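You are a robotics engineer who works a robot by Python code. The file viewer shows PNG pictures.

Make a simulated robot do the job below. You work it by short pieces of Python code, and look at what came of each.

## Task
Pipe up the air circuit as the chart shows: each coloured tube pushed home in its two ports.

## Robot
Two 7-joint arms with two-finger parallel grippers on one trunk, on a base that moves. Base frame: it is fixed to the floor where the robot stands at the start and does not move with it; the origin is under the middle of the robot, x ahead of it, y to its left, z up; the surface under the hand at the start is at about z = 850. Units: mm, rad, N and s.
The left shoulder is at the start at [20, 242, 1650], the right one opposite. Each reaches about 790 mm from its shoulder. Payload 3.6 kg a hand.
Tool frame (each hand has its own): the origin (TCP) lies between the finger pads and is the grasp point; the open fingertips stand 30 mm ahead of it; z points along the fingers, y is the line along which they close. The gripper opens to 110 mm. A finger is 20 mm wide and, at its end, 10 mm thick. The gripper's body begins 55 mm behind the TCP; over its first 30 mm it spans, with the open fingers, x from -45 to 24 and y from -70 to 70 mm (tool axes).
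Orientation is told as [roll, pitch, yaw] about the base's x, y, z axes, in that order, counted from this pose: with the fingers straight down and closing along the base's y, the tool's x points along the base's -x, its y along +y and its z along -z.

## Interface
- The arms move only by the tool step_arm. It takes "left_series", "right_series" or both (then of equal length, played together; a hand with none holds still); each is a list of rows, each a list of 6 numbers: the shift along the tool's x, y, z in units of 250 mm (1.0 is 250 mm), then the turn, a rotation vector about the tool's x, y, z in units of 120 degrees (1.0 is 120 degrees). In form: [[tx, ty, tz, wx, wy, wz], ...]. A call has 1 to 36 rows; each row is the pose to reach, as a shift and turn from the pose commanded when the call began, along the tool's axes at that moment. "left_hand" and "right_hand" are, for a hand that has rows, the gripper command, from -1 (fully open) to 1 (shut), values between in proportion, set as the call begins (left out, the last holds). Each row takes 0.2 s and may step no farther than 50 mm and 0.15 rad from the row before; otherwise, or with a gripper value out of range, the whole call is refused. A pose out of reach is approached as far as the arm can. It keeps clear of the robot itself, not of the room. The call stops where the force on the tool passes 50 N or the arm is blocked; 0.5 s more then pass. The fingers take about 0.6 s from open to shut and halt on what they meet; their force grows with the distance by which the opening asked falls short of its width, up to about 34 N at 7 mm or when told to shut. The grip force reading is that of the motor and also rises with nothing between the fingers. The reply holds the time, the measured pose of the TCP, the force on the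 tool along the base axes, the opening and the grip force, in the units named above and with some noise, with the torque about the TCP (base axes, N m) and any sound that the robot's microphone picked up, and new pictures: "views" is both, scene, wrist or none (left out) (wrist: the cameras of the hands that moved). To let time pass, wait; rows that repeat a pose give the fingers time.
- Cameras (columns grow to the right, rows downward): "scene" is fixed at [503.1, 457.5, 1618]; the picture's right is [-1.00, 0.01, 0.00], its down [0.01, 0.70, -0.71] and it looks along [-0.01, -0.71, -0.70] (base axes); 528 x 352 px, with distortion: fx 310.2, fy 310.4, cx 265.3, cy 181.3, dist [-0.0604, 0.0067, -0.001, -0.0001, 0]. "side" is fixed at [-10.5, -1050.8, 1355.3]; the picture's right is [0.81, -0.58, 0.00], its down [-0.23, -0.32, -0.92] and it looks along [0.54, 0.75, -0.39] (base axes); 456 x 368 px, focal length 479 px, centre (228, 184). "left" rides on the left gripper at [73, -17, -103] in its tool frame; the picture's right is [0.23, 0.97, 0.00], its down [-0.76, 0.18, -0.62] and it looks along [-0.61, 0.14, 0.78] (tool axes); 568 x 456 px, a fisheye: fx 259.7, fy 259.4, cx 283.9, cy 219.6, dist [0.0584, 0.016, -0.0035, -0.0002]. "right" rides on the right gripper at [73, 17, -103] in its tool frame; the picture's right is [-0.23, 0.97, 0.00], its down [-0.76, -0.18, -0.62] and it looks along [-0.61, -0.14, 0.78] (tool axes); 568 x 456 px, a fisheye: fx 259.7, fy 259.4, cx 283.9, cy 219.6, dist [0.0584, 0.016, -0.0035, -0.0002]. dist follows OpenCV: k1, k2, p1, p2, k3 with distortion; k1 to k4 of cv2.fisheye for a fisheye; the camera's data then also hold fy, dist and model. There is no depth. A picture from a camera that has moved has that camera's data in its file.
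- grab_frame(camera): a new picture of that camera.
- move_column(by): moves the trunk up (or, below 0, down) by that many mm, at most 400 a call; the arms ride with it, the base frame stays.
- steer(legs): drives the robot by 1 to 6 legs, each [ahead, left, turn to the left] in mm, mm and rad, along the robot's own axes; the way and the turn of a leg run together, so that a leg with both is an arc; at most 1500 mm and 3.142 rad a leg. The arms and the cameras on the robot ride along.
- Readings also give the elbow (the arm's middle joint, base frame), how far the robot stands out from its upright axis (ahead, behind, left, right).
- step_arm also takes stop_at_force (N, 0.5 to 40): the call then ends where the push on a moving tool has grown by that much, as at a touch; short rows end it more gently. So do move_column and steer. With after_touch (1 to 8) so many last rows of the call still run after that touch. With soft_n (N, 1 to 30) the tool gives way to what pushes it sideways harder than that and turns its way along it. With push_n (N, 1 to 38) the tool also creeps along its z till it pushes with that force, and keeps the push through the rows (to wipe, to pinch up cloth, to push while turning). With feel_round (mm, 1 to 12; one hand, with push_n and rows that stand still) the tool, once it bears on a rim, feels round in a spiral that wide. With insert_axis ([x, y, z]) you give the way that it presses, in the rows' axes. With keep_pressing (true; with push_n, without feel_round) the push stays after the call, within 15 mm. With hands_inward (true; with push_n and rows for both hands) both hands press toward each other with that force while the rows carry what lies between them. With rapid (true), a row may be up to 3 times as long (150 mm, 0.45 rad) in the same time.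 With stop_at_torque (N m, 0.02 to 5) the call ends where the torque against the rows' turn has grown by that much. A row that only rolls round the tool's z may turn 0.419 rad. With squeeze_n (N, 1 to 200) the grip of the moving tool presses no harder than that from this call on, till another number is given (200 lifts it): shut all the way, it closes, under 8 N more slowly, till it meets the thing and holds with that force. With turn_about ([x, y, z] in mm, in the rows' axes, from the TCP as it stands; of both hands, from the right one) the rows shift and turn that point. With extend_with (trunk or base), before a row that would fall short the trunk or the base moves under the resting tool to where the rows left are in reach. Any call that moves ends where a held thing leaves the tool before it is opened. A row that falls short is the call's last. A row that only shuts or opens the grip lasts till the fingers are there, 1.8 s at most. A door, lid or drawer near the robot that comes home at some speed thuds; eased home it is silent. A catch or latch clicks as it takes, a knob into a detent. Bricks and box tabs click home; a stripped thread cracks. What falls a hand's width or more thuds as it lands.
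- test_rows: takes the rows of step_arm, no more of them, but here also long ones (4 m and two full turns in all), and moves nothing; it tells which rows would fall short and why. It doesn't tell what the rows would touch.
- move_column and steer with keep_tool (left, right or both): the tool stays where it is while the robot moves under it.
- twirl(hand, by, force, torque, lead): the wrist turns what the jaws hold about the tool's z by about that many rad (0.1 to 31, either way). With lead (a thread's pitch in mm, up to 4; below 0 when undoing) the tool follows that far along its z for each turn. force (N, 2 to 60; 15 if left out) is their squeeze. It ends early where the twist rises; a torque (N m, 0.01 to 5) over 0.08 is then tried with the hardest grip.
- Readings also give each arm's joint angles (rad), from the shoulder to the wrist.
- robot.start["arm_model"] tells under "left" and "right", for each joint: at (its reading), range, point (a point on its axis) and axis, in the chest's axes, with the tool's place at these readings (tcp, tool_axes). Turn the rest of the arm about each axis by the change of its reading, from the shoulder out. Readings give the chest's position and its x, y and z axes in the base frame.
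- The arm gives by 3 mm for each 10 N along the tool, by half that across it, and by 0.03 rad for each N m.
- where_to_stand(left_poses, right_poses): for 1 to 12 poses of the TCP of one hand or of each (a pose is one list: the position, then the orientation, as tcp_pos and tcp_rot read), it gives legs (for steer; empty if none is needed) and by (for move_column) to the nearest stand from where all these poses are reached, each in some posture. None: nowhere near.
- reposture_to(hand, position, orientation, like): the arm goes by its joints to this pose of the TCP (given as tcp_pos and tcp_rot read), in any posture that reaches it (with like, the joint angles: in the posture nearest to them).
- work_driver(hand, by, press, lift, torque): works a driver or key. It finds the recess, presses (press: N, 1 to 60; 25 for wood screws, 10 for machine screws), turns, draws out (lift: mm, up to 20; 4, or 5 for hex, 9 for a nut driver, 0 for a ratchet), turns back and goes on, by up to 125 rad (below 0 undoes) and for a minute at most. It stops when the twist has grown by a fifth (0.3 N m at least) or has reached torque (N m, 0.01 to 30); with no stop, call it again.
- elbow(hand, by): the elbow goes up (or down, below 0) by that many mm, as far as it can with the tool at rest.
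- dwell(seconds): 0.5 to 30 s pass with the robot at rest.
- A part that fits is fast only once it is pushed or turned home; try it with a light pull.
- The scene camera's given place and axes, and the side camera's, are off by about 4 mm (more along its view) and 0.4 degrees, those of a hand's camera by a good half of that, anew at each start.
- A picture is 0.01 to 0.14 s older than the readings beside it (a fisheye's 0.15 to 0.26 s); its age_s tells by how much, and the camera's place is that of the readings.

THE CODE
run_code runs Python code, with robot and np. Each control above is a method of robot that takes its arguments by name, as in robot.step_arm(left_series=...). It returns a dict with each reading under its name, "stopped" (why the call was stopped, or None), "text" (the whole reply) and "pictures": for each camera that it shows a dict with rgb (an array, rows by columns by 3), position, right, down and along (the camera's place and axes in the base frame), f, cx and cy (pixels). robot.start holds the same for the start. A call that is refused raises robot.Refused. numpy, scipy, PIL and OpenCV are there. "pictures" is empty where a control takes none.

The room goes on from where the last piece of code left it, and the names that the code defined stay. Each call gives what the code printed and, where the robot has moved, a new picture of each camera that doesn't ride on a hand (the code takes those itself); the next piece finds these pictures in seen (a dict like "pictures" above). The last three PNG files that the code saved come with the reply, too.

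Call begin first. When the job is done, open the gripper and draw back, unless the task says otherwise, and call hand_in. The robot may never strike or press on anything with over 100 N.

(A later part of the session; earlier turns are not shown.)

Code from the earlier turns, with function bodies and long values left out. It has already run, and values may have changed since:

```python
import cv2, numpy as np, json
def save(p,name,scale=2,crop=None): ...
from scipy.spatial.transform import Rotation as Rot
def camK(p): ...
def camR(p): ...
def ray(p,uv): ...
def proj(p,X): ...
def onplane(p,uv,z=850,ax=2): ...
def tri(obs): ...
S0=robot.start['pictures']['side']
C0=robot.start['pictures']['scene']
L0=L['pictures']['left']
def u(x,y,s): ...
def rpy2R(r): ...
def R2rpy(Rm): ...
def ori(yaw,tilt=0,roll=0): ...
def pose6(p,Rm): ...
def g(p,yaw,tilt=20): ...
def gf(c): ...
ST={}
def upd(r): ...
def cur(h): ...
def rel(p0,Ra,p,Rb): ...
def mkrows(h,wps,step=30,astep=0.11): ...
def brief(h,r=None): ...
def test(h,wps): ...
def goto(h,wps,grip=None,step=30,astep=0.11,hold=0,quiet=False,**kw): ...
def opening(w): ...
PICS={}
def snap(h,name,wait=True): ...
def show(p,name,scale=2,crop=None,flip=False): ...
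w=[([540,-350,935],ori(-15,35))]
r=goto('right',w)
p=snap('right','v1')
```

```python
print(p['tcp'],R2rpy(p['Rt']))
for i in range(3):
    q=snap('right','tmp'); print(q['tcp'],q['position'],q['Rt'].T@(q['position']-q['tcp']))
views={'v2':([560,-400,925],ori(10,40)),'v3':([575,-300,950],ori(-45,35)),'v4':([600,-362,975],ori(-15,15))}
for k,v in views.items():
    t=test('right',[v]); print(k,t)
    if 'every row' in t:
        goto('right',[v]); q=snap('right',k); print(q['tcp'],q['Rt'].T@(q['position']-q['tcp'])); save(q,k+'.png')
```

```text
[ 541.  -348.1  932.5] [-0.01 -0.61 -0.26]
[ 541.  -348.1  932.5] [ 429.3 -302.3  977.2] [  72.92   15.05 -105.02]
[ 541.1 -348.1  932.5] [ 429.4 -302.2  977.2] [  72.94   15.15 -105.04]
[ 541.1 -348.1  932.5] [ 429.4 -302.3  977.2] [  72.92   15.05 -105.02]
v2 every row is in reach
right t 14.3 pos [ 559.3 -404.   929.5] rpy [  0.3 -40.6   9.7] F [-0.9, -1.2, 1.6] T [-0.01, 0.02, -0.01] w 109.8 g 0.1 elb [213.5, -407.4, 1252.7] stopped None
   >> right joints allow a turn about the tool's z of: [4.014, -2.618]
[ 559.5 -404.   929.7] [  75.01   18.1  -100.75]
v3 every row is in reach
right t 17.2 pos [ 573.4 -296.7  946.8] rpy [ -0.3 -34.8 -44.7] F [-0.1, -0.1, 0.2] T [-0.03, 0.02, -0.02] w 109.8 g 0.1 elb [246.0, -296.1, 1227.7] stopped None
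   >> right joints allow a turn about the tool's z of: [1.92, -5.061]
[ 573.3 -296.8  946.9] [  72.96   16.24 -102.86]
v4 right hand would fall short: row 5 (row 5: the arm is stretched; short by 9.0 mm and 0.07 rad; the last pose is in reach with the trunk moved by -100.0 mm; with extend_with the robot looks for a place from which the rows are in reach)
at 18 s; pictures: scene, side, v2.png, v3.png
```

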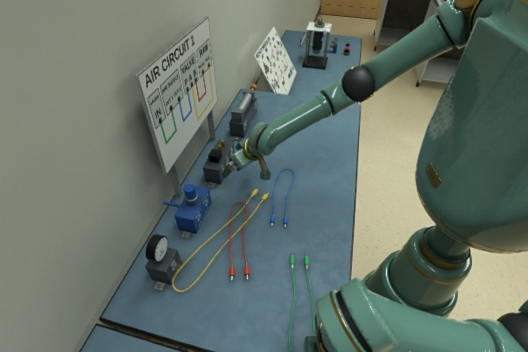

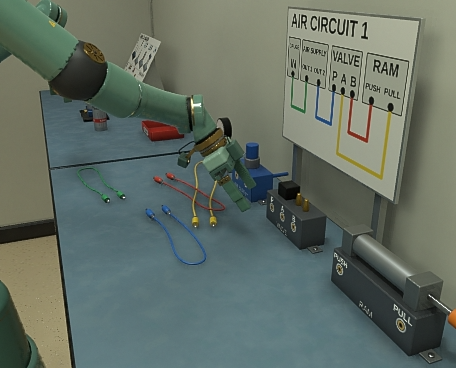

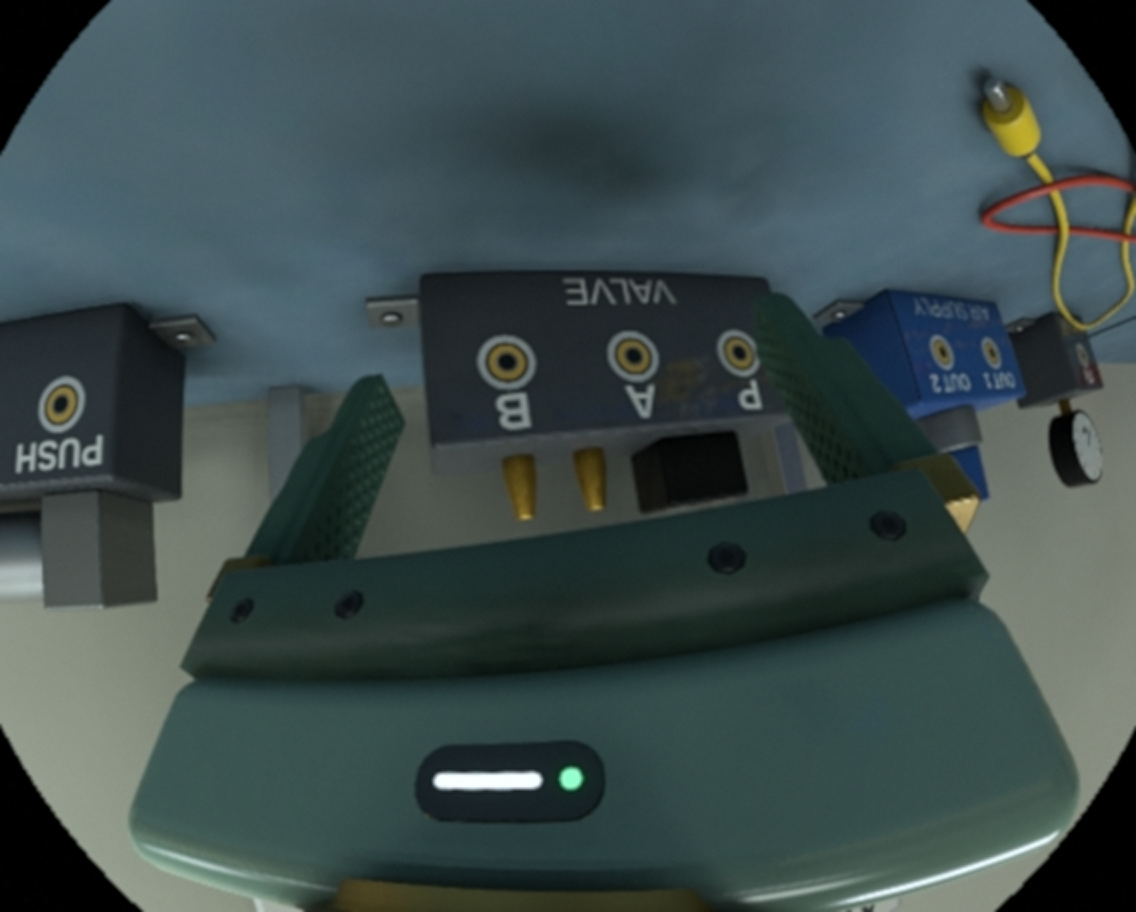

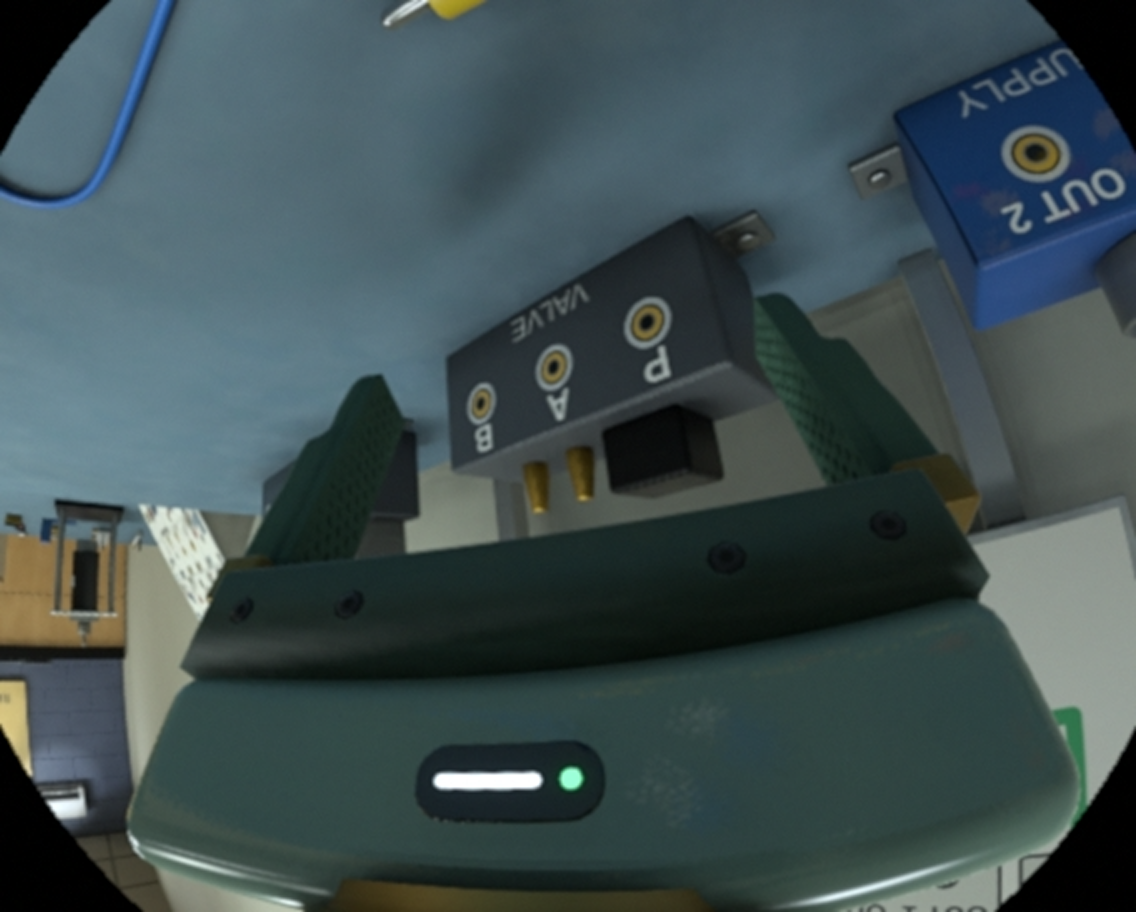

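```python
from scipy.optimize import least_squares,minimize
from scipy import ndimage as ndi
def rect(p,c,e1,e2,half,res=0.1):
    hx,hy=(half,half) if np.isscalar(half) else half
    xs=np.arange(-hx,hx+1e-6,res);ys=np.arange(-hy,hy+1e-6,res)
    X=np.array(c)[None,None]+xs[None,:,None]*np.array(e1)+ys[:,None,None]*np.array(e2)
    uv=proj(p,X.reshape(-1,3)).reshape(len(ys),len(xs),2).astype(np.float32)
    return cv2.remap(p['rgb'],uv[...,0],uv[...,1],cv2.INTER_CUBIC)
def frame(yaw):
    a=np.radians(yaw); n=np.array([np.cos(a),np.sin(a),0]); t=np.array([np.sin(a),-np.cos(a),0]); return n,t
def ring(p,c,yaw=-15,it=2,sr=6):
    n,t=frame(yaw); dn=np.array([0,0,-1.]); c=np.array(c,float)
    for k in range(it):
        im=rect(p,c,t,dn,18,0.2).astype(np.float32); g=im.mean(2)
        yy,xx=np.mgrid[-60:61,-60:61]*0.2; rr=np.hypot(xx,yy)
        best=None
        for s in (0.9,0.95,1,1.05,1.1):
            T=np.where(rr<3*s,0,np.where(rr<6.3*s,0.65,np.where(rr<8*s,0.2,np.where(rr<10.5*s,1,0.2)))).astype(np.float32)
            T=cv2.GaussianBlur(T,(0,0),3)
            m=cv2.matchTemplate(g,T,cv2.TM_CCOEFF_NORMED); _,v,_,loc=cv2.minMaxLoc(m)
            if best is None or v>best[0]: best=(v,loc,s,m)
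        v,loc,s,m=best; x,y=loc; dx=dy=0
        if 0<x<60 and 0<y<60:
            dx=0.5*(m[y,x-1]-m[y,x+1])/(m[y,x-1]-2*m[y,x]+m[y,x+1]); dy=0.5*(m[y-1,x]-m[y+1,x])/(m[y-1,x]-2*m[y,x]+m[y+1,x])
        c=c+(x+dx-30)*0.2*t+(y+dy-30)*0.2*dn
    return proj(p,c),v,s,c
man={'v1':{'B':(483,409),'A':(593,388),'P':(708,368),'O2':(1005,320),'O1':(1092,307),'PUSH':(208,467),'PULL':(69,498)},
'v2':{'B':(507,362),'A':(633,356),'P':(740,353),'O2':(941,352),'O1':(991,352),'PUSH':(61,403)},
'v3':{'B':(481,403),'A':(554,367),'P':(648,322),'O2':(1036,153)}}
PORT={'IN':np.array([729,47,888.]),'PULL':np.array([523,-738,890.])}
for k in ['B','A','P','O2','O1','PUSH']:
    X,e=tri([(PICS[v],u(*man[v][k],2)) for v in man if k in man[v]]); PORT[k]=X; print(k,X,e)
def tcpcam(p,off=np.array([73,17,-103.])):
    q=dict(p); q['position']=p['tcp']+p['Rt']@off; return q
for k in ['B','A','P','O2','O1','PUSH']:
    X,e=tri([(tcpcam(PICS[v]),u(*man[v][k],2)) for v in man if k in man[v]]); print('tcp',k,X,e)
n,t=frame(-15)
ims=[rect(PICS[v],PORT[k],t,[0,0,-1],18,0.1) for v,k in [('v1','A'),('v2','B'),('v3','P')]]
save(np.hstack(ims),'a.png',1)
for v in man:
    for k in ['B','A','P']: print(v,k,ring(PICS[v],PORT[k]))
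```

```text
B [ 610.78 -419.96  890.69] [array([ 0.7, -1.1]), array([-0.5,  0.3]), array([-0.2,  0.8])]
A [ 624.26 -372.25  890.57] [array([ 0.4, -1. ]), array([-0.3,  0.4]), array([-0.1,  0.7])]
P [ 637.17 -323.73  890.89] [array([ 0.5, -1.2]), array([-0.3,  0.5]), array([-0.2,  0.7])]
O2 [ 677.32 -178.6   890.58] [array([-0.3, -0.9]), array([0.1, 0.5]), array([0.3, 0.4])]
O1 [ 694.69 -118.04  889.89] [array([-0.1, -0.8]), array([-0. ,  0.6])]
PUSH [ 561.26 -572.6   894.  ] [array([-0.1, -0.7]), array([0.1, 1.1])]
tcp B [ 612.54 -420.01  890.67] [array([-0.6,  1.2]), array([ 0.7, -3.1]), array([0.7, 1.1])]
tcp A [ 625.75 -371.86  890.72] [array([-0.6,  1.3]), array([ 0.7, -2.7]), array([0.7, 1. ])]
tcp P [ 638.37 -323.12  891.19] [array([-0.2,  1.1]), array([ 0.4, -2.2]), array([0.5, 1.2])]
tcp O2 [ 677.84 -178.13  891.16] [array([-0.1,  1.1]), array([ 0.3, -1.5]), array([0.4, 1.1])]
tcp O1 [ 694.38 -118.57  890.94] [array([0.1, 1.2]), array([ 0.1, -0.9])]
tcp PUSH [ 570.95 -586.65  889.73] [array([0.2, 1.3]), array([-0.1, -2. ])]
v1 B (array([241.14, 204.24]), 0.9574176073074341, 1, array([ 610.57, -420.72,  891.57]))
v1 A (array([296.12, 193.75]), 0.959387481212616, 1, array([ 624.1 , -372.84,  891.42]))
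v1 P (array([353.5 , 183.46]), 0.9634886980056763, 1, array([ 636.97, -324.51,  891.6 ]))
v2 B (array([253.  , 180.51]), 0.9727388024330139, 1, array([ 610.83, -419.76,  890.3 ]))
v2 A (array([316.28, 177.52]), 0.9736102223396301, 1, array([ 624.36, -371.89,  890.1 ]))
v2 P (array([369.03, 176.03]), 0.9307399392127991, 1, array([ 637.12, -323.93,  890.18]))
v3 B (array([240.01, 201.3 ]), 0.8920657634735107, 1, array([ 610.79, -419.92,  889.9 ]))
v3 A (array([276.33, 183.23]), 0.9397803544998169, 1, array([ 624.2 , -372.47,  889.76]))
v3 P (array([323.07, 160.79]), 0.9598342180252075, 1, array([ 637.09, -324.04,  890.12]))
at 18 s; pictures: a.png
```

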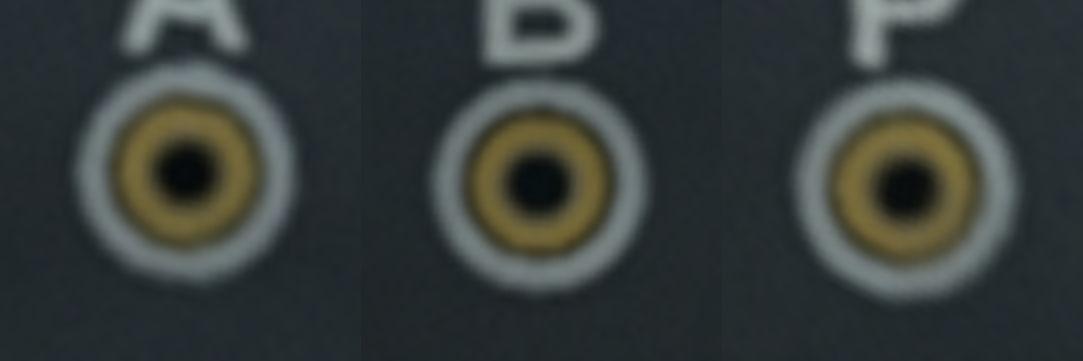

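```python
CAMOFF={'right':np.array([73,17,-103.]),'left':np.array([73,-17,-103.])}
CMD={}
def meas(h):
    p=gf(h); Rm=rpy2R(ST[h+'_tcp_rot']); return p['position']-Rm@CAMOFF[h],Rm
def resync(*hs):
    upd(robot.dwell(seconds=0.5))
    for h in hs or ('left','right'): CMD[h]=meas(h)
def cur(h): return CMD[h]
def goto(h,wps,grip=None,step=30,astep=0.11,hold=0,quiet=False,**kw):
    rows=mkrows(h,wps,step,astep); rows+= [rows[-1]]*hold
    assert len(rows)<=36,len(rows)
    a={h+'_series':rows}
    if grip is not None: a[h+'_hand']=grip
    r=upd(robot.step_arm(**a,**kw))
    if not quiet or r['stopped']: brief(h,r)
    m=meas(h); tgt=(np.array(wps[-1][0],float),wps[-1][1])
    if r['stopped'] or 'out of reach' in r['text'] or 'push_n' in kw or 'soft_n' in kw: CMD[h]=m; print('   resync',m[0])
    else:
        CMD[h]=tgt
        e=m[0]-tgt[0]; ea=np.degrees(Rot.from_matrix(m[1]@tgt[1].T).as_rotvec())
        if not quiet or np.linalg.norm(e)>3: print('   err',e,ea)
    return r
def snap(h,name,wait=True):
    if wait: upd(robot.dwell(seconds=0.5))
    p=gf(h); p['Rt']=rpy2R(ST[h+'_tcp_rot']); p['tcp']=p['position']-p['Rt']@CAMOFF[h]; p['tcpr']=np.array(ST[h+'_tcp_pos']); p['cmd']=CMD[h]; p['hand']=h; p['w']=ST[h+'_width']; PICS[name]=p; return p
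def safe(h,wps,**kw):
    t=test(h,wps)
    if 'every row is in reach' not in t: print('NOT MOVED:',t); raise RuntimeError('reach')
    return goto(h,wps,**kw)
resync()
safe('right',[([520,-300,1090],ori(-15,25))])
print(robot.elbow(hand='left',by=150)['text'])
```

```text
right t 19.9 pos [ 521.8 -299.1 1090.9] rpy [  0.2 -25.  -15.3] F [-0.6, -0.6, -0.1] T [0.02, -0.03, 0.02] w 109.8 g 0.1 elb [196.0, -421.5, 1251.2] stopped None
   >> right joints allow a turn about the tool's z of: [2.443, -4.538]
   err [ 2.19  0.14 -0.69] [ 0.19 -0.09 -0.2 ]
time_s: 21.6
left_tcp_pos: [398.9, 331.2, 1079.3]
left_tcp_rot: [0.001, -0.001, 0.001]
left_wrist_force: [-0.4, 0.2, 0.0]
left_torque: [-0.02, 0.03, 0.01]
left_width: 109.8
left_grasp_force: 0.1
left_joint angles: [0.745, 1.004, -1.03, 1.782, 1.667, -1.766, 1.232]
left_elbow: [161.3, 490.2, 1312.6]
right_tcp_pos: [522.1, -298.8, 1090.9]
right_tcp_rot: [0.004, -0.437, -0.268]
right_wrist_force: [-0.1, 0.4, -1.0]
right_torque: [0.01, -0.03, 0.0]
right_width: 109.8
right_grasp_force: 0.2
right_joint angles: [0.672, 0.696, -0.801, 1.609, 1.075, -1.646, 1.396]
right_elbow: [199.0, -425.4, 1257.7]
trunk travel left (down, up): [-557.0, 206.0]
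robot x, y, heading: [1.1, -3.3, -0.002]
stands out: [560.0, 275.0, 567.0, 505.0]
chest position: [4.1, 0.3, 1444.1]
chest axes: [[0.9999, 0.0001, -0.0137], [-0.0001, 1.0, -0.0001], [0.0137, 0.0001, 0.9999]]
at 22 s; pictures: scene, side
```

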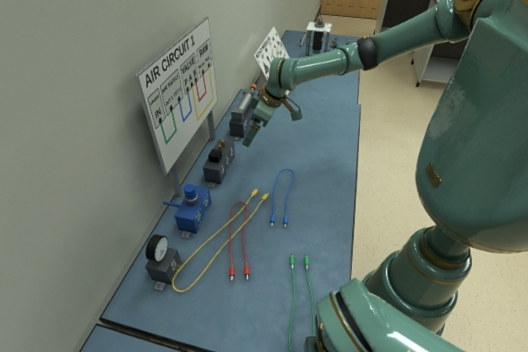

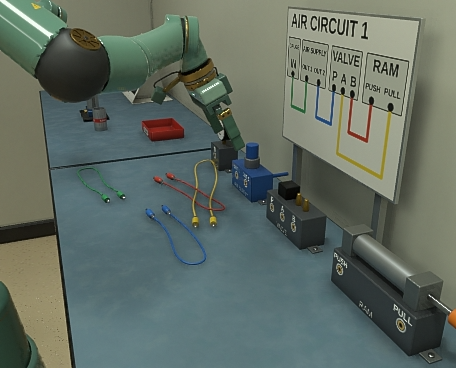

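```python
r=upd(robot.move_column(by=-120)); brief('left');brief('right'); print(r['chest position'],r['chest axes'],r['stands out'])
resync()
safe('right',[([585,-150,935],ori(10,15))])
q=snap('right','x1'); save(q,'a.png')
safe('right',[([600,-70,930],ori(30,25))])
q=snap('right','x2'); save(q,'b.png')
```

```text
left t 23.7 pos [401.1 331.3 961.5] rpy [-0.1 -0.1  0.1] F [-1.0, -0.4, -0.2] T [0.01, 0.01, 0.0] w 109.8 g 0.1 elb [171.0, 500.7, 1203.4] stopped None
right t 23.7 pos [ 522.9 -300.   971.2] rpy [  0.2 -25.  -15.4] F [0.0, 0.4, 0.2] T [0.0, 0.01, -0.01] w 109.8 g 0.0 elb [191.1, -417.0, 1112.5] stopped None
[19.5, 0.1, 1325.9] [[0.9986, 0.0, -0.052], [0.0, 1.0, 0.0], [0.052, 0.0, 0.9986]] [560.0, 275.0, 573.0, 495.0]
right t 25.9 pos [ 583.7 -149.3  933.5] rpy [ -0.3 -14.7  10.2] F [0.1, -0.1, 0.5] T [0.03, -0.02, 0.0] w 109.8 g 0.0 elb [280.9, -289.0, 1129.0] stopped None
   >> right joints allow a turn about the tool's z of: [2.618, -3.84]
   err [-1.75  1.08 -1.98] [-0.33  0.28  0.13]
right t 27.7 pos [599.9 -71.2 928.5] rpy [ -0.2 -24.9  30.3] F [-0.6, 0.8, -0.1] T [0.01, -0.01, 0.0] w 109.8 g 0.0 elb [283.3, -260.2, 1130.2] stopped None
   >> right joints allow a turn about the tool's z of: [2.967, -3.491]
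   err [ 1.29 -1.67 -2.51] [-0.2   0.04  0.24]
at 28 s; pictures: scene, side, a.png, b.png
```

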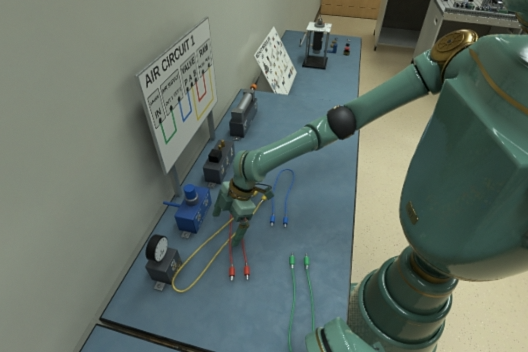

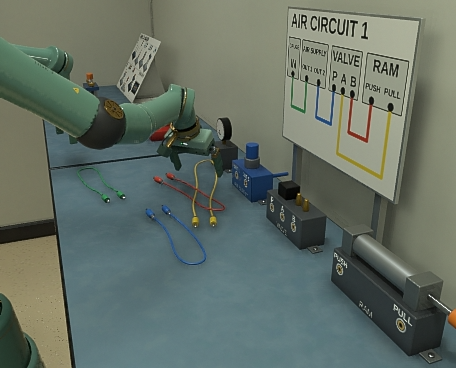

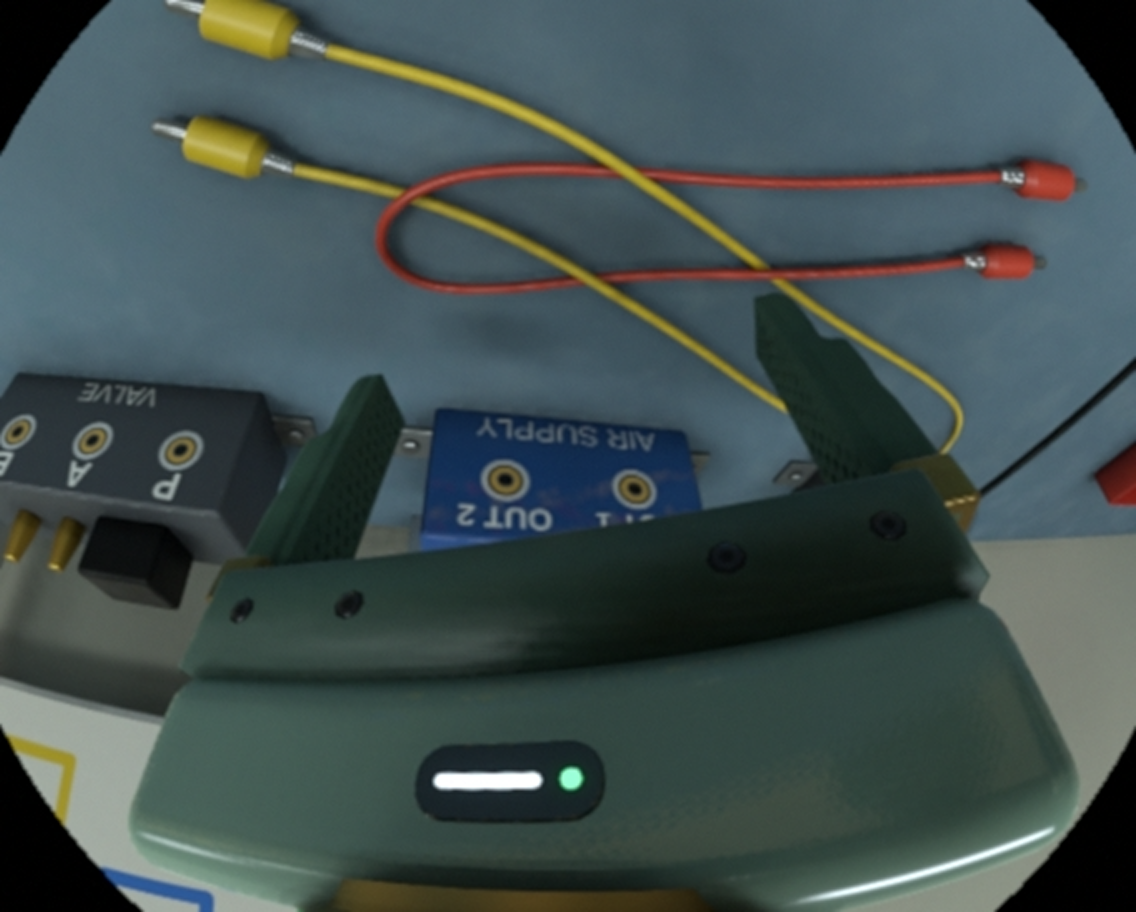

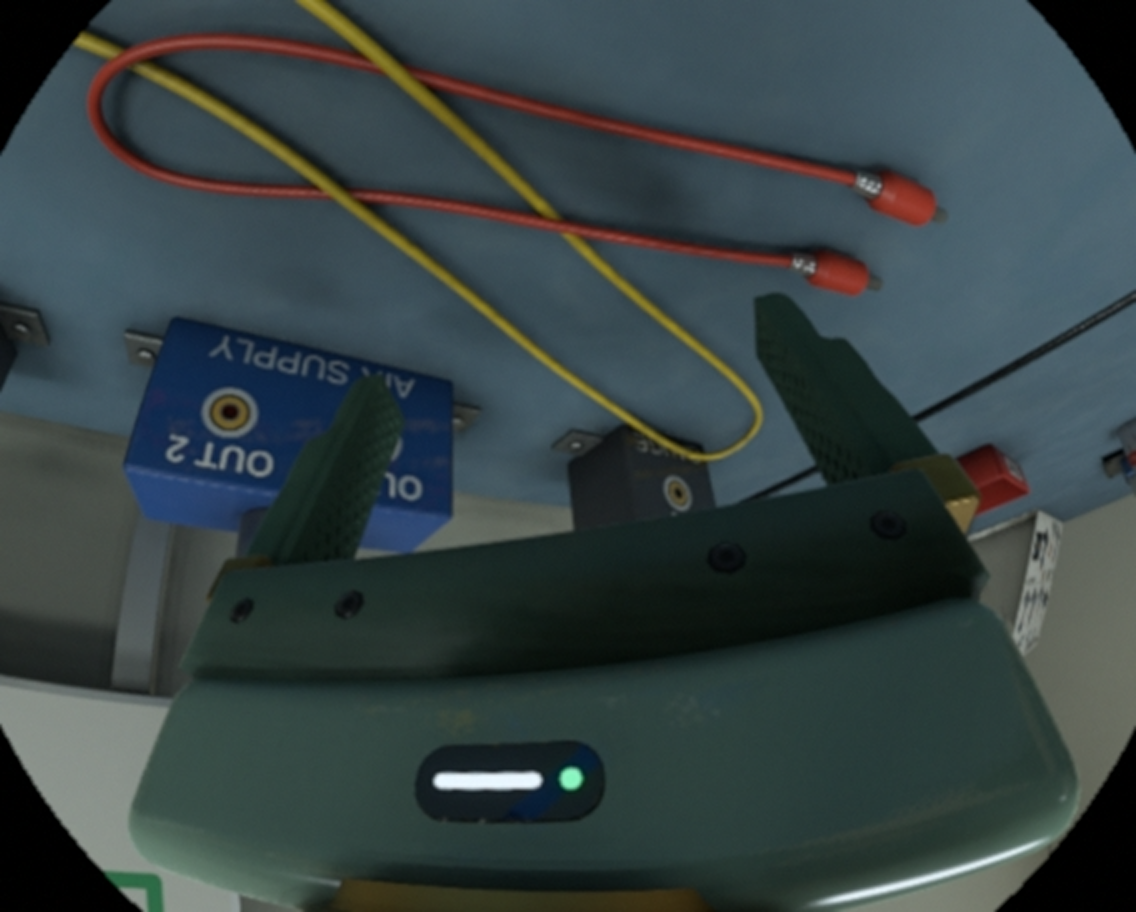

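```python
safe('right',[([560,-150,975],ori(0,25)),([500,-500,975],ori(-15,25)),([500,-580,935],ori(-25,30))])
q=snap('right','m1'); save(q,'a.png')
safe('right',[([465,-700,935],ori(-15,30))])
q=snap('right','m2'); save(q,'b.png')
safe('right',[([470,-660,945],ori(-45,25))],grip=1,squeeze_n=15)
q=snap('right','m3'); save(q,'c.png')
```

```text
right t 32.6 pos [ 499.3 -584.6  936. ] rpy [ -0.3 -29.7 -24.5] F [0.1, -0.4, 0.7] T [0.01, 0.03, -0.02] w 109.8 g 0.1 elb [132.4, -486.5, 1154.1] stopped None
   >> right joints allow a turn about the tool's z of: [4.363, -3.84]
   err [-0.79 -4.43  1.75] [-0.12  0.34  0.39]
right t 34.4 pos [ 465.4 -700.2  934.1] rpy [  0.4 -30.1 -15. ] F [1.0, 0.0, 0.8] T [0.0, -0.03, -0.01] w 109.8 g 0.1 elb [166.5, -488.6, 1179.8] stopped None
   >> right joints allow a turn about the tool's z of: [3.142, -2.793]
   err [-0.38  0.73 -1.44] [ 0.31 -0.17  0.19]
right t 36.5 pos [ 470.4 -660.5  944.6] rpy [ -0.2 -25.2 -44.7] F [1.0, 1.0, 0.3] T [0.01, 0.01, -0.01] w 81.8 g 0.1 elb [150.7, -491.5, 1172.1] stopped None
   >> right joints allow a turn about the tool's z of: [3.491, -3.84]
   err [-0.79 -0.85 -0.26] [-0.22  0.    0.24]
at 37 s; pictures: scene, side, a.png, b.png, c.png
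```

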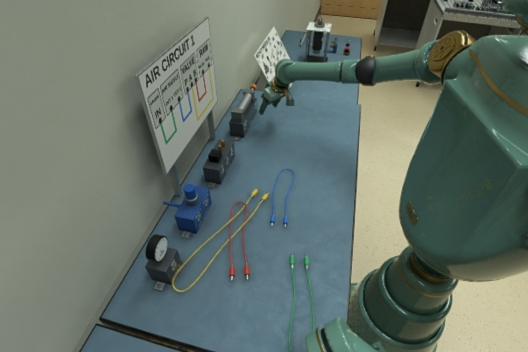

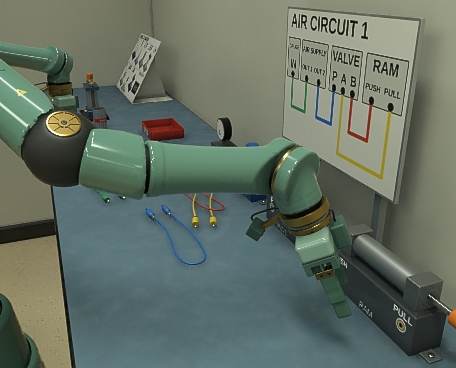

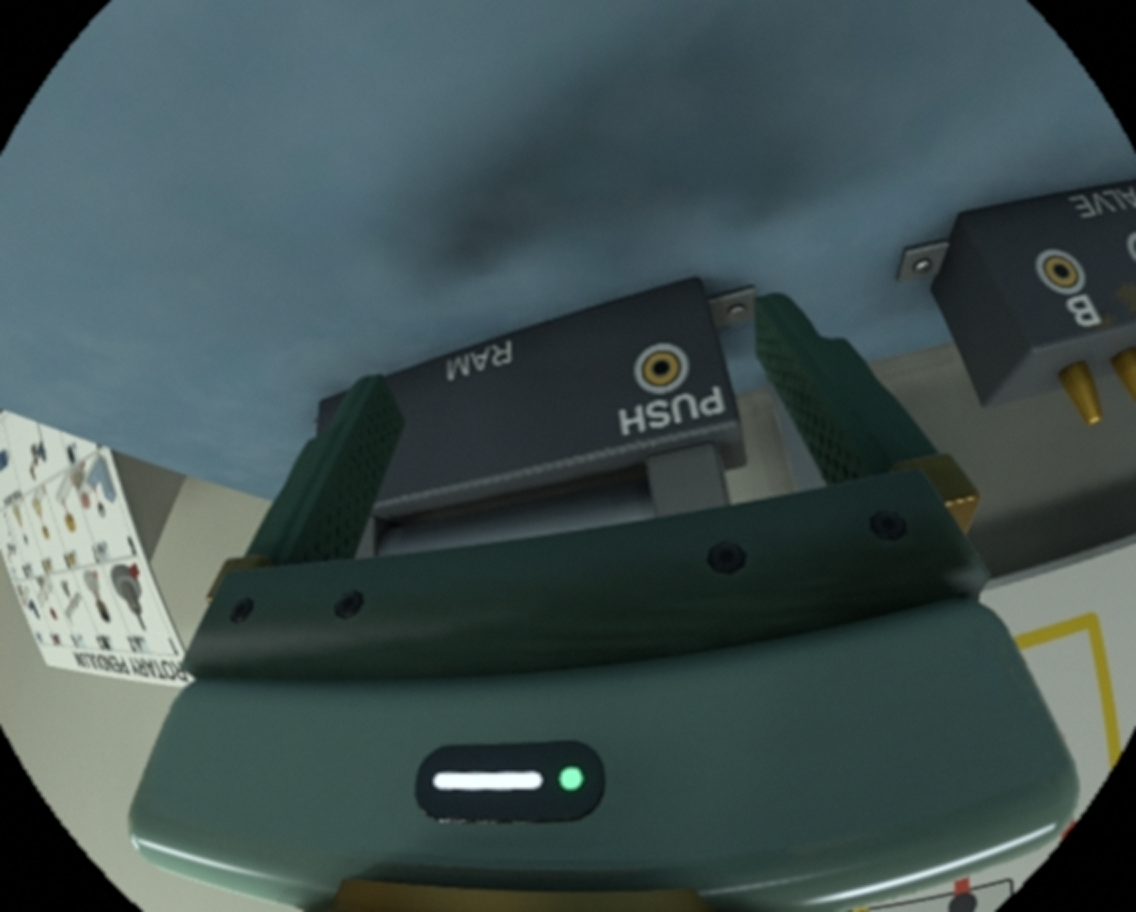

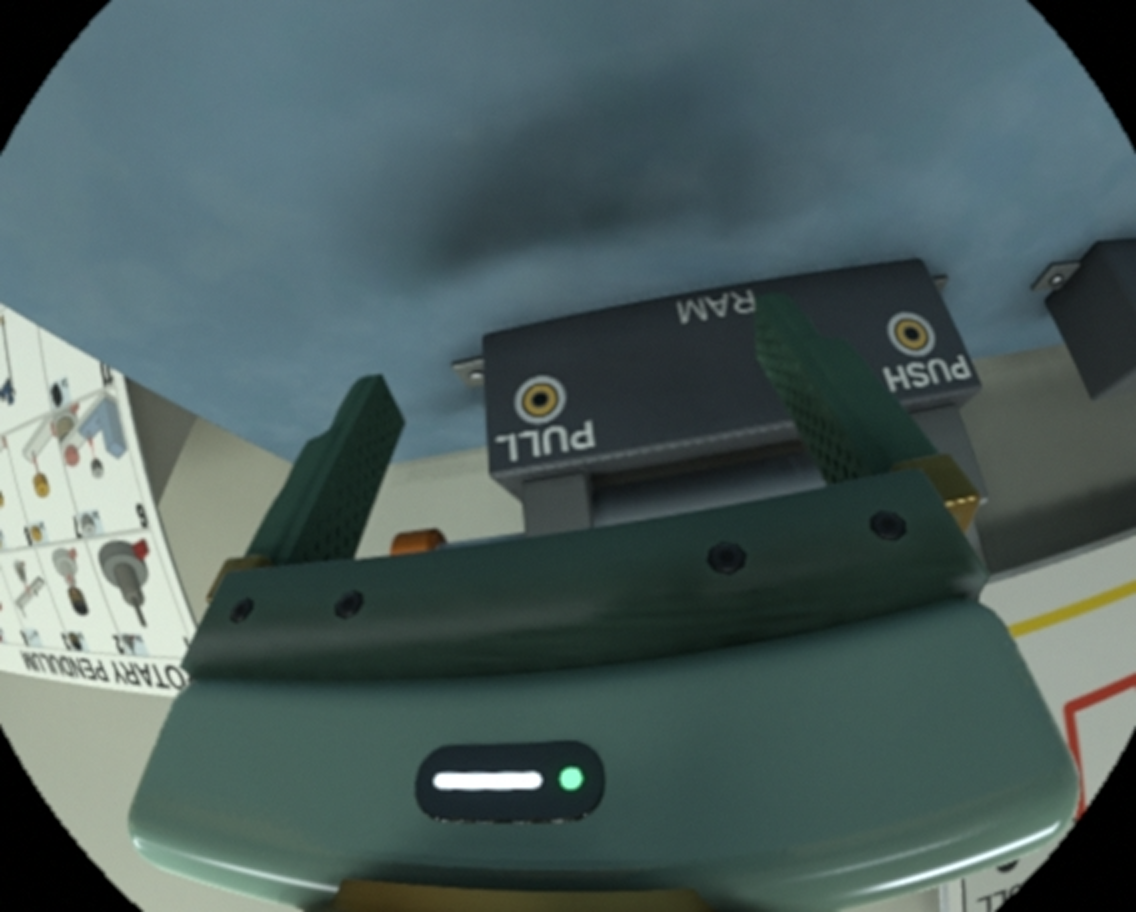

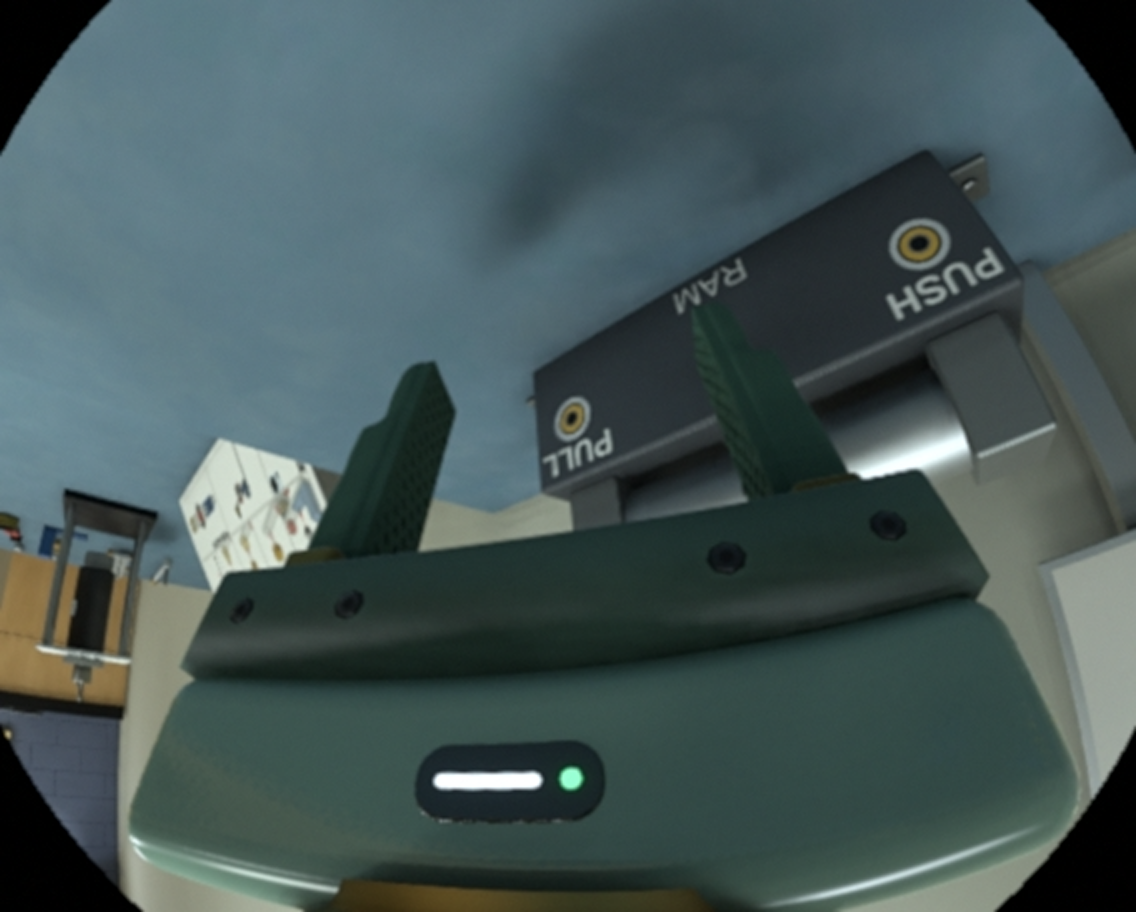

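```python
man.update({'x1':{'P':(181,450),'A':(92,441),'O2':(506,480),'O1':(634,490)},'x2':{'O2':(230,412),'IN':(677,493)},
'm1':{'PUSH':(662,368),'B':(1060,271)},'m2':{'PULL':(540,399),'PUSH':(911,333)},'m3':{'PULL':(572,418),'PUSH':(919,244)}})
OBS=[]
for v in man:
    for k,uv in man[v].items():
        p=PICS[v]; d=ray(p,u(*uv,2)); n,t=frame(-15.5)
        c=p['position']+d*(701-n@p['position'])/(n@d)
        px,sc,s,c2=ring(p,c,-15.5)
        if sc>0.8 and np.linalg.norm(px-u(*uv,2))<2: OBS.append((v,k,px))
        else: print('skip',v,k,sc)
        print(v,k,round(sc,2),c2,'b',round(t@c2,1))
def calib(p,x,dp=np.zeros(3)):
    q=dict(p); Rt=p['Rt']; Rc=Rt@Rot.from_rotvec(x[3:6]).as_matrix()@Rt.T@camR(p)
    q['position']=p['position']+Rt@x[:3]+dp; q['right'],q['down'],q['along']=Rc.T; return q
def bundle(OBS,extra=None):
    vs=sorted({o[0] for o in OBS}); ks=sorted({o[1] for o in OBS})
    x0=np.r_[np.zeros(6),np.concatenate([PORT[k] for k in ks]),np.zeros(3*len(vs))]
    def f(x):
        P=x[6:6+3*len(ks)].reshape(-1,3); D=x[6+3*len(ks):].reshape(-1,3)
        r=[x[:3]/2.0,x[3:6]/0.004,D.ravel()/0.7]
        cs={v:calib(PICS[v],x,D[i]) for i,v in enumerate(vs)}
        for v,k,px in OBS: r.append((proj(cs[v],P[ks.index(k)])-px)/0.2)
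        if extra: r.append(extra(x))
        return np.concatenate(r)
    s=least_squares(f,x0); x=s.x; cov=np.linalg.pinv(s.jac.T@s.jac)
    print('mount',x[:3],np.degrees(x[3:6]),'sd',np.sqrt(np.diag(cov))[:3],np.degrees(np.sqrt(np.diag(cov))[3:6]),'cost',s.cost*2,len(s.fun)-len(x))
    P=x[6:6+3*len(ks)].reshape(-1,3); D=x[6+3*len(ks):].reshape(-1,3)
    for k,pp in zip(ks,P): print(k,pp,'a,b',round(n@pp,1),round(t@pp,1))
    for v,d in zip(vs,D): print(v,d,'reading-cam',PICS[v]['tcpr']-PICS[v]['tcp'] if 'tcpr' in PICS[v] else '')
    return x[:6],dict(zip(ks,P))
xm,PP=bundle(OBS)
p=PICS['m2']
def tproj(p,X): return proj(p,p['tcp']+np.array(X,float).reshape(-1,3)@p['Rt'].T)
pts=[[10,-55,30],[-10,-55,30],[10,55,30],[-10,55,30]]
print((tproj(p,pts)+.5)*2-.5); print((tproj(calib(p,xm),pts)+.5)*2-.5)
save(p,'a.png',6,(140,130,430,260))
```

```text
v1 B 0.96 [ 610.75 -420.84  891.49] b 242.3
v1 A 0.96 [ 624.06 -372.82  891.44] b 192.5
v1 P 0.96 [ 637.45 -324.56  891.4 ] b 142.4
v1 O2 0.94 [ 678.06 -178.12  891.16] b -9.6
v1 O1 0.91 [ 694.48 -118.9   891.07] b -71.0
v1 PUSH 0.89 [ 566.07 -581.93  891.77] b 409.5
skip v1 PULL 0.757022500038147
v1 PULL 0.76 [ 524.74 -730.97  891.9 ] b 564.2
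v2 B 0.97 [ 611.04 -419.77  890.22] b 241.2
v2 A 0.97 [ 624.32 -371.89  890.11] b 191.5
v2 P 0.93 [ 637.69 -323.71  890.  ] b 141.5
v2 O2 0.81 [ 678.45 -176.71  889.57] b -11.0
skip v2 O1 0.7564860582351685
v2 O1 0.76 [ 694.95 -117.22  889.39] b -72.8
v2 PUSH 0.97 [ 566.61 -579.98  890.73] b 407.5
v3 B 0.89 [ 610.93 -420.19  889.78] b 241.6
v3 A 0.94 [ 624.17 -372.44  889.78] b 192.1
v3 P 0.96 [ 637.5  -324.39  889.83] b 142.2
v3 O2 0.96 [ 677.9  -178.7   889.75] b -9.0
x1 P 0.95 [ 637.91 -322.89  890.32] b 140.7
x1 A 0.94 [ 624.71 -370.49  890.6 ] b 190.1
x1 O2 0.95 [ 677.92 -178.62  889.36] b -9.0
x1 O1 0.94 [ 694.13 -120.19  888.94] b -69.7
x2 O2 0.96 [ 677.86 -178.83  889.33] b -8.8
x2 IN 0.85 [739.89  44.84 888.34] b -240.9
m1 PUSH 0.97 [ 565.79 -582.96  892.57] b 410.6
m1 B 0.96 [ 610.55 -421.54  892.12] b 243.0
m2 PULL 0.96 [ 522.96 -737.38  894.49] b 570.8
m2 PUSH 0.97 [ 564.44 -587.81  893.79] b 415.6
m3 PULL 0.92 [ 523.98 -733.72  894.38] b 567.0
m3 PUSH 0.97 [ 565.3  -584.72  894.15] b 412.4
mount [1.68 0.82 0.74] [ 0.02 -0.26 -0.28] sd [0.97 0.8  1.39] [0.09 0.06 0.08] cost 18.200049553507522 30
A [ 625.1  -370.92  889.67] a,b 701.5 190.4
B [ 612.29 -419.28  889.71] a,b 702.1 240.4
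IN [ 34704.74  22200.45 -13234.36] a,b 27509.7 -30667.5
O1 [ 690.79 -119.19  889.83] a,b 697.5 -69.8
O2 [ 675.53 -177.31  889.93] a,b 698.3 -9.7
P [ 637.81 -322.52  889.71] a,b 700.8 140.3
PULL [ 528.35 -738.15  890.18] a,b 706.4 570.1
PUSH [ 569.59 -583.67  889.64] a,b 704.9 410.2
m1 [-0.08 -0.6   0.07] reading-cam [ 0.02 -1.1   0.84]
m2 [-0.08  0.63 -0.51] reading-cam [ 0.02  0.82 -0.45]
m3 [-0.47 -0.14 -0.01] reading-cam [ 0.97  0.18 -0.14]
v1 [ 0.99  0.53 -1.05] reading-cam 
v2 [-0.16 -0.51  0.95] reading-cam 
v3 [0.23 0.3  0.36] reading-cam 
x1 [-0.48 -0.21  0.09] reading-cam [ 0.29 -0.11  0.38]
x2 [ 0.05 -0.01  0.11] reading-cam [-1.14  0.23  1.16]
[[385.25 367.46]
 [410.23 418.68]
 [751.71 291.42]
 [754.25 352.31]]
[[382.71 370.9 ]
 [407.63 421.7 ]
 [748.71 296.74]
 [750.95 357.15]]
at 37 s; pictures: a.png
```

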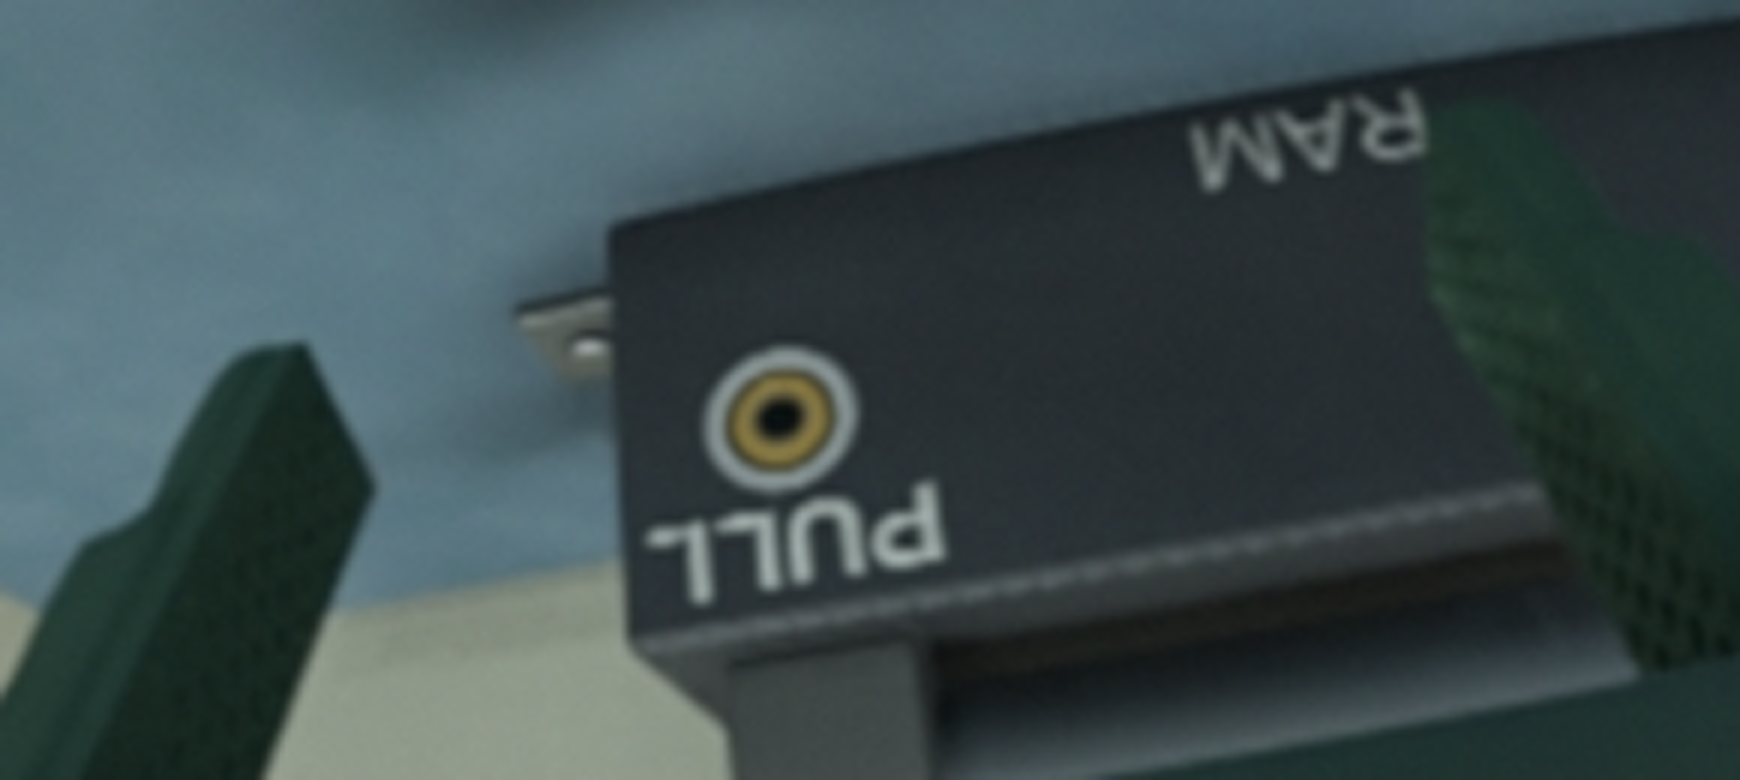

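```python
PORT.update({k:v for k,v in PP.items() if k!='IN'})
OBS=[o for o in OBS if o[1]!='IN']
YAW=-14.7; N,T=frame(YAW); Z=np.array([0,0,1.])
def ab(X): X=np.array(X); return np.array([N@X,T@X,X[2]])
def xy(a,b,z): return a*N+b*T+z*Z
for k in PORT: print(k,ab(PORT[k]))
XM={'right':xm.copy(),'left':np.zeros(6)}
XM['right'][1]-=0.3
def cam(name): 
    p=PICS[name] if isinstance(name,str) else name
    return calib(p,XM[p['hand']])
safe('right',[(xy(570,380,895),ori(YAW,25))],grip=opening(30),squeeze_n=200)
r=goto('right',[(xy(570,380,875),ori(YAW,25))],step=1.5,stop_at_force=4)
r=upd(robot.dwell(seconds=0.6)); brief('right'); print(meas('right')[0])
q=snap('right','t1'); save(q,'a.png')
safe('right',[(xy(570,380,950),ori(YAW,25))])
```

```text
IN [ 693.21 -230.45  888.  ]
PULL [698.37 579.91 890.18]
B [698.64 250.18 889.71]
A [698.76 200.16 889.67]
P [698.77 150.11 889.71]
O2 [698.41   0.08 889.93]
O1 [698.42 -60.   889.83]
PUSH [699.06 420.02 889.64]
right t 41.5 pos [ 453.  -513.   897.3] rpy [ -0.2 -24.9 -14.6] F [0.0, -0.7, 0.3] T [-0.01, 0.02, -0.03] w 30.0 g 0.0 elb [98.8, -495.3, 1150.4] stopped None
   >> right joints allow a turn about the tool's z of: [4.712, -3.84]
   err [-1.77 -1.39  0.62] [-0.18  0.13 -0.01]
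right t 44.5 pos [ 454.3 -513.4  880.7] rpy [ -0.2 -24.9 -14.6] F [-0.9, -0.7, 1.5] T [0.01, 0.04, 0.04] w 29.9 g 0.2 elb [100.4, -490.2, 1144.9] stopped stopped in row 12 (right hand): the force on the tool changed by as much as was asked; the commanded pose now lies on the row's line, as far along as the tool got
   >> right joints allow a turn about the tool's z of: [4.712, -3.84]
   >> stopped in row 12 (right hand): the force on the tool changed by as much as was asked; the commanded pose now lies on the row's line, as far along as the tool got
   resync [ 453.64 -512.79  880.52]
right t 45.1 pos [ 454.3 -513.5  880.7] rpy [ -0.2 -24.9 -14.6] F [-0.7, -0.5, 1.2] T [0.01, 0.0, 0.01] w 29.9 g 0.0 elb [100.4, -490.2, 1144.9] stopped None
[ 453.64 -512.79  880.52]
right t 46.6 pos [ 454.3 -513.5  949.9] rpy [ -0.4 -24.9 -14.6] F [0.7, -0.6, 0.4] T [0.01, 0.03, -0.01] w 30.2 g 0.2 elb [93.6, -514.3, 1178.7] stopped None
   >> right joints allow a turn about the tool's z of: [4.712, -3.84]
   err [-1.17 -1.98 -0.53] [-0.33  0.17 -0.08]
at 47 s; pictures: scene, side, a.png
```

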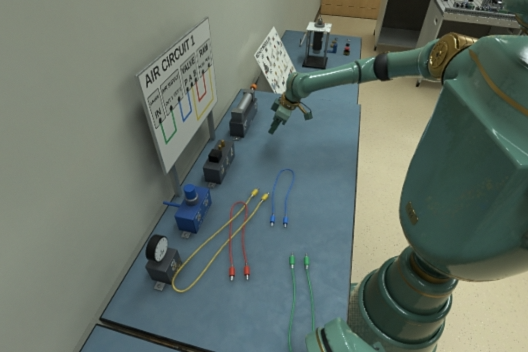

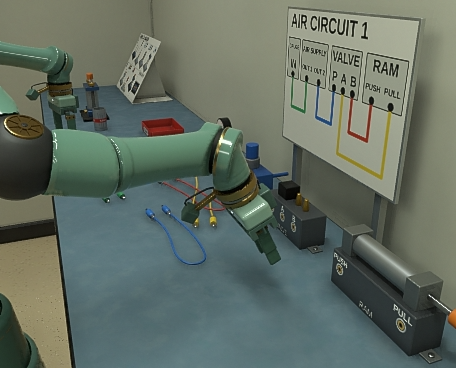

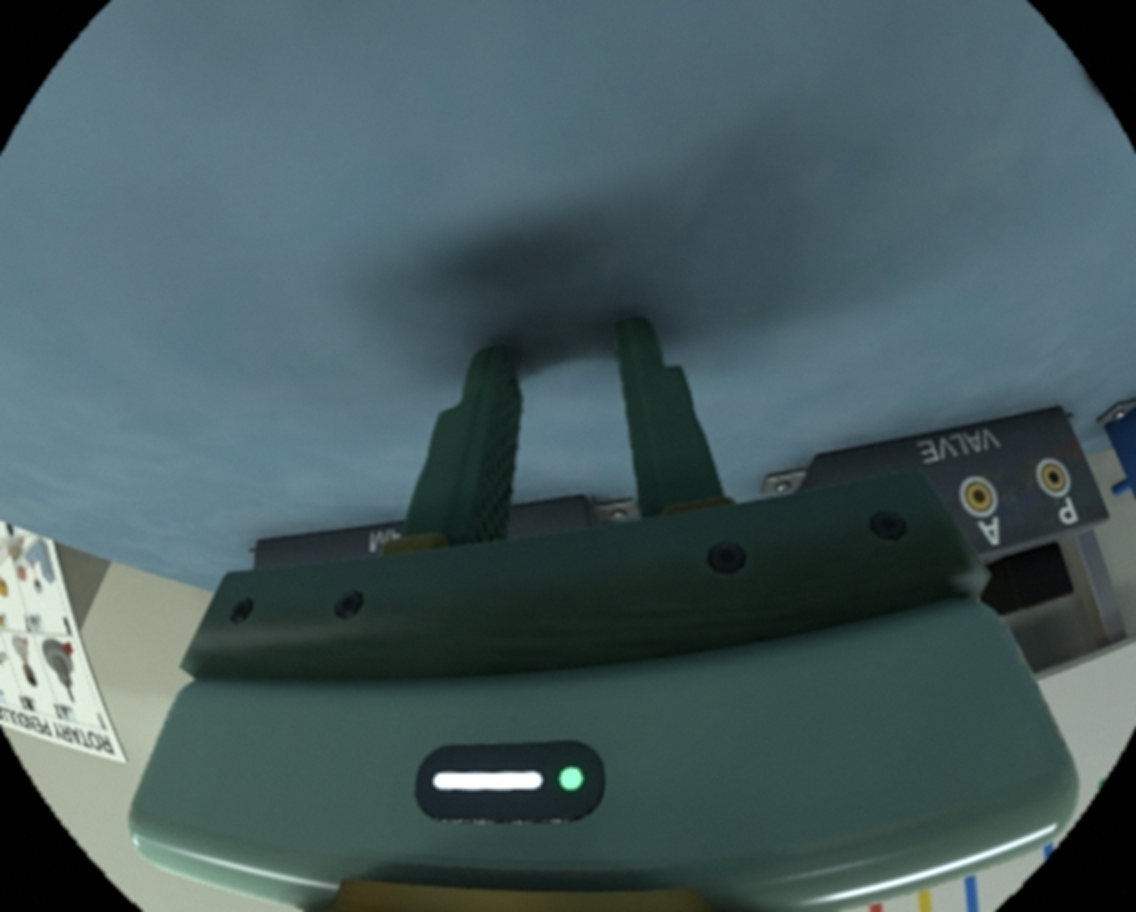

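```python
def ortho(p,a0,a1,b0,b1,z=858,res=0.25,grid=10,lab=50):
    c=xy((a0+a1)/2,(b0+b1)/2,z)
    im=rect(p,c,T,-N,((b1-b0)/2,(a1-a0)/2),res).copy()
    ov=im.copy()
    for a in range(int(np.ceil(a0/grid)*grid),int(a1)+1,grid):
        y=int(round((a1-a)/res)); cv2.line(ov,(0,y),(im.shape[1],y),(255,255,255),1)
    for b in range(int(np.ceil(b0/grid)*grid),int(b1)+1,grid):
        x=int(round((b-b0)/res)); cv2.line(ov,(x,0),(x,im.shape[0]),(255,255,255),1)
    im=cv2.addWeighted(ov,0.2,im,0.8,0)
    for a in range(int(np.ceil(a0/lab)*lab),int(a1)+1,lab): cv2.putText(im,str(a),(2,int((a1-a)/res)+4),0,0.45,(255,255,0),1)
    for b in range(int(np.ceil(b0/lab)*lab),int(b1)+1,lab): cv2.putText(im,str(b),(int((b-b0)/res)-12,12),0,0.45,(255,255,0),1)
    return im
save(ortho(cam('x1'),500,600,50,150,858,0.125,10,10),'a.png',1)
save(ortho(cam('x1'),460,720,-250,150,853,0.35,20,40),'b.png',1)
```

```text
at 47 s; pictures: a.png, b.png
```

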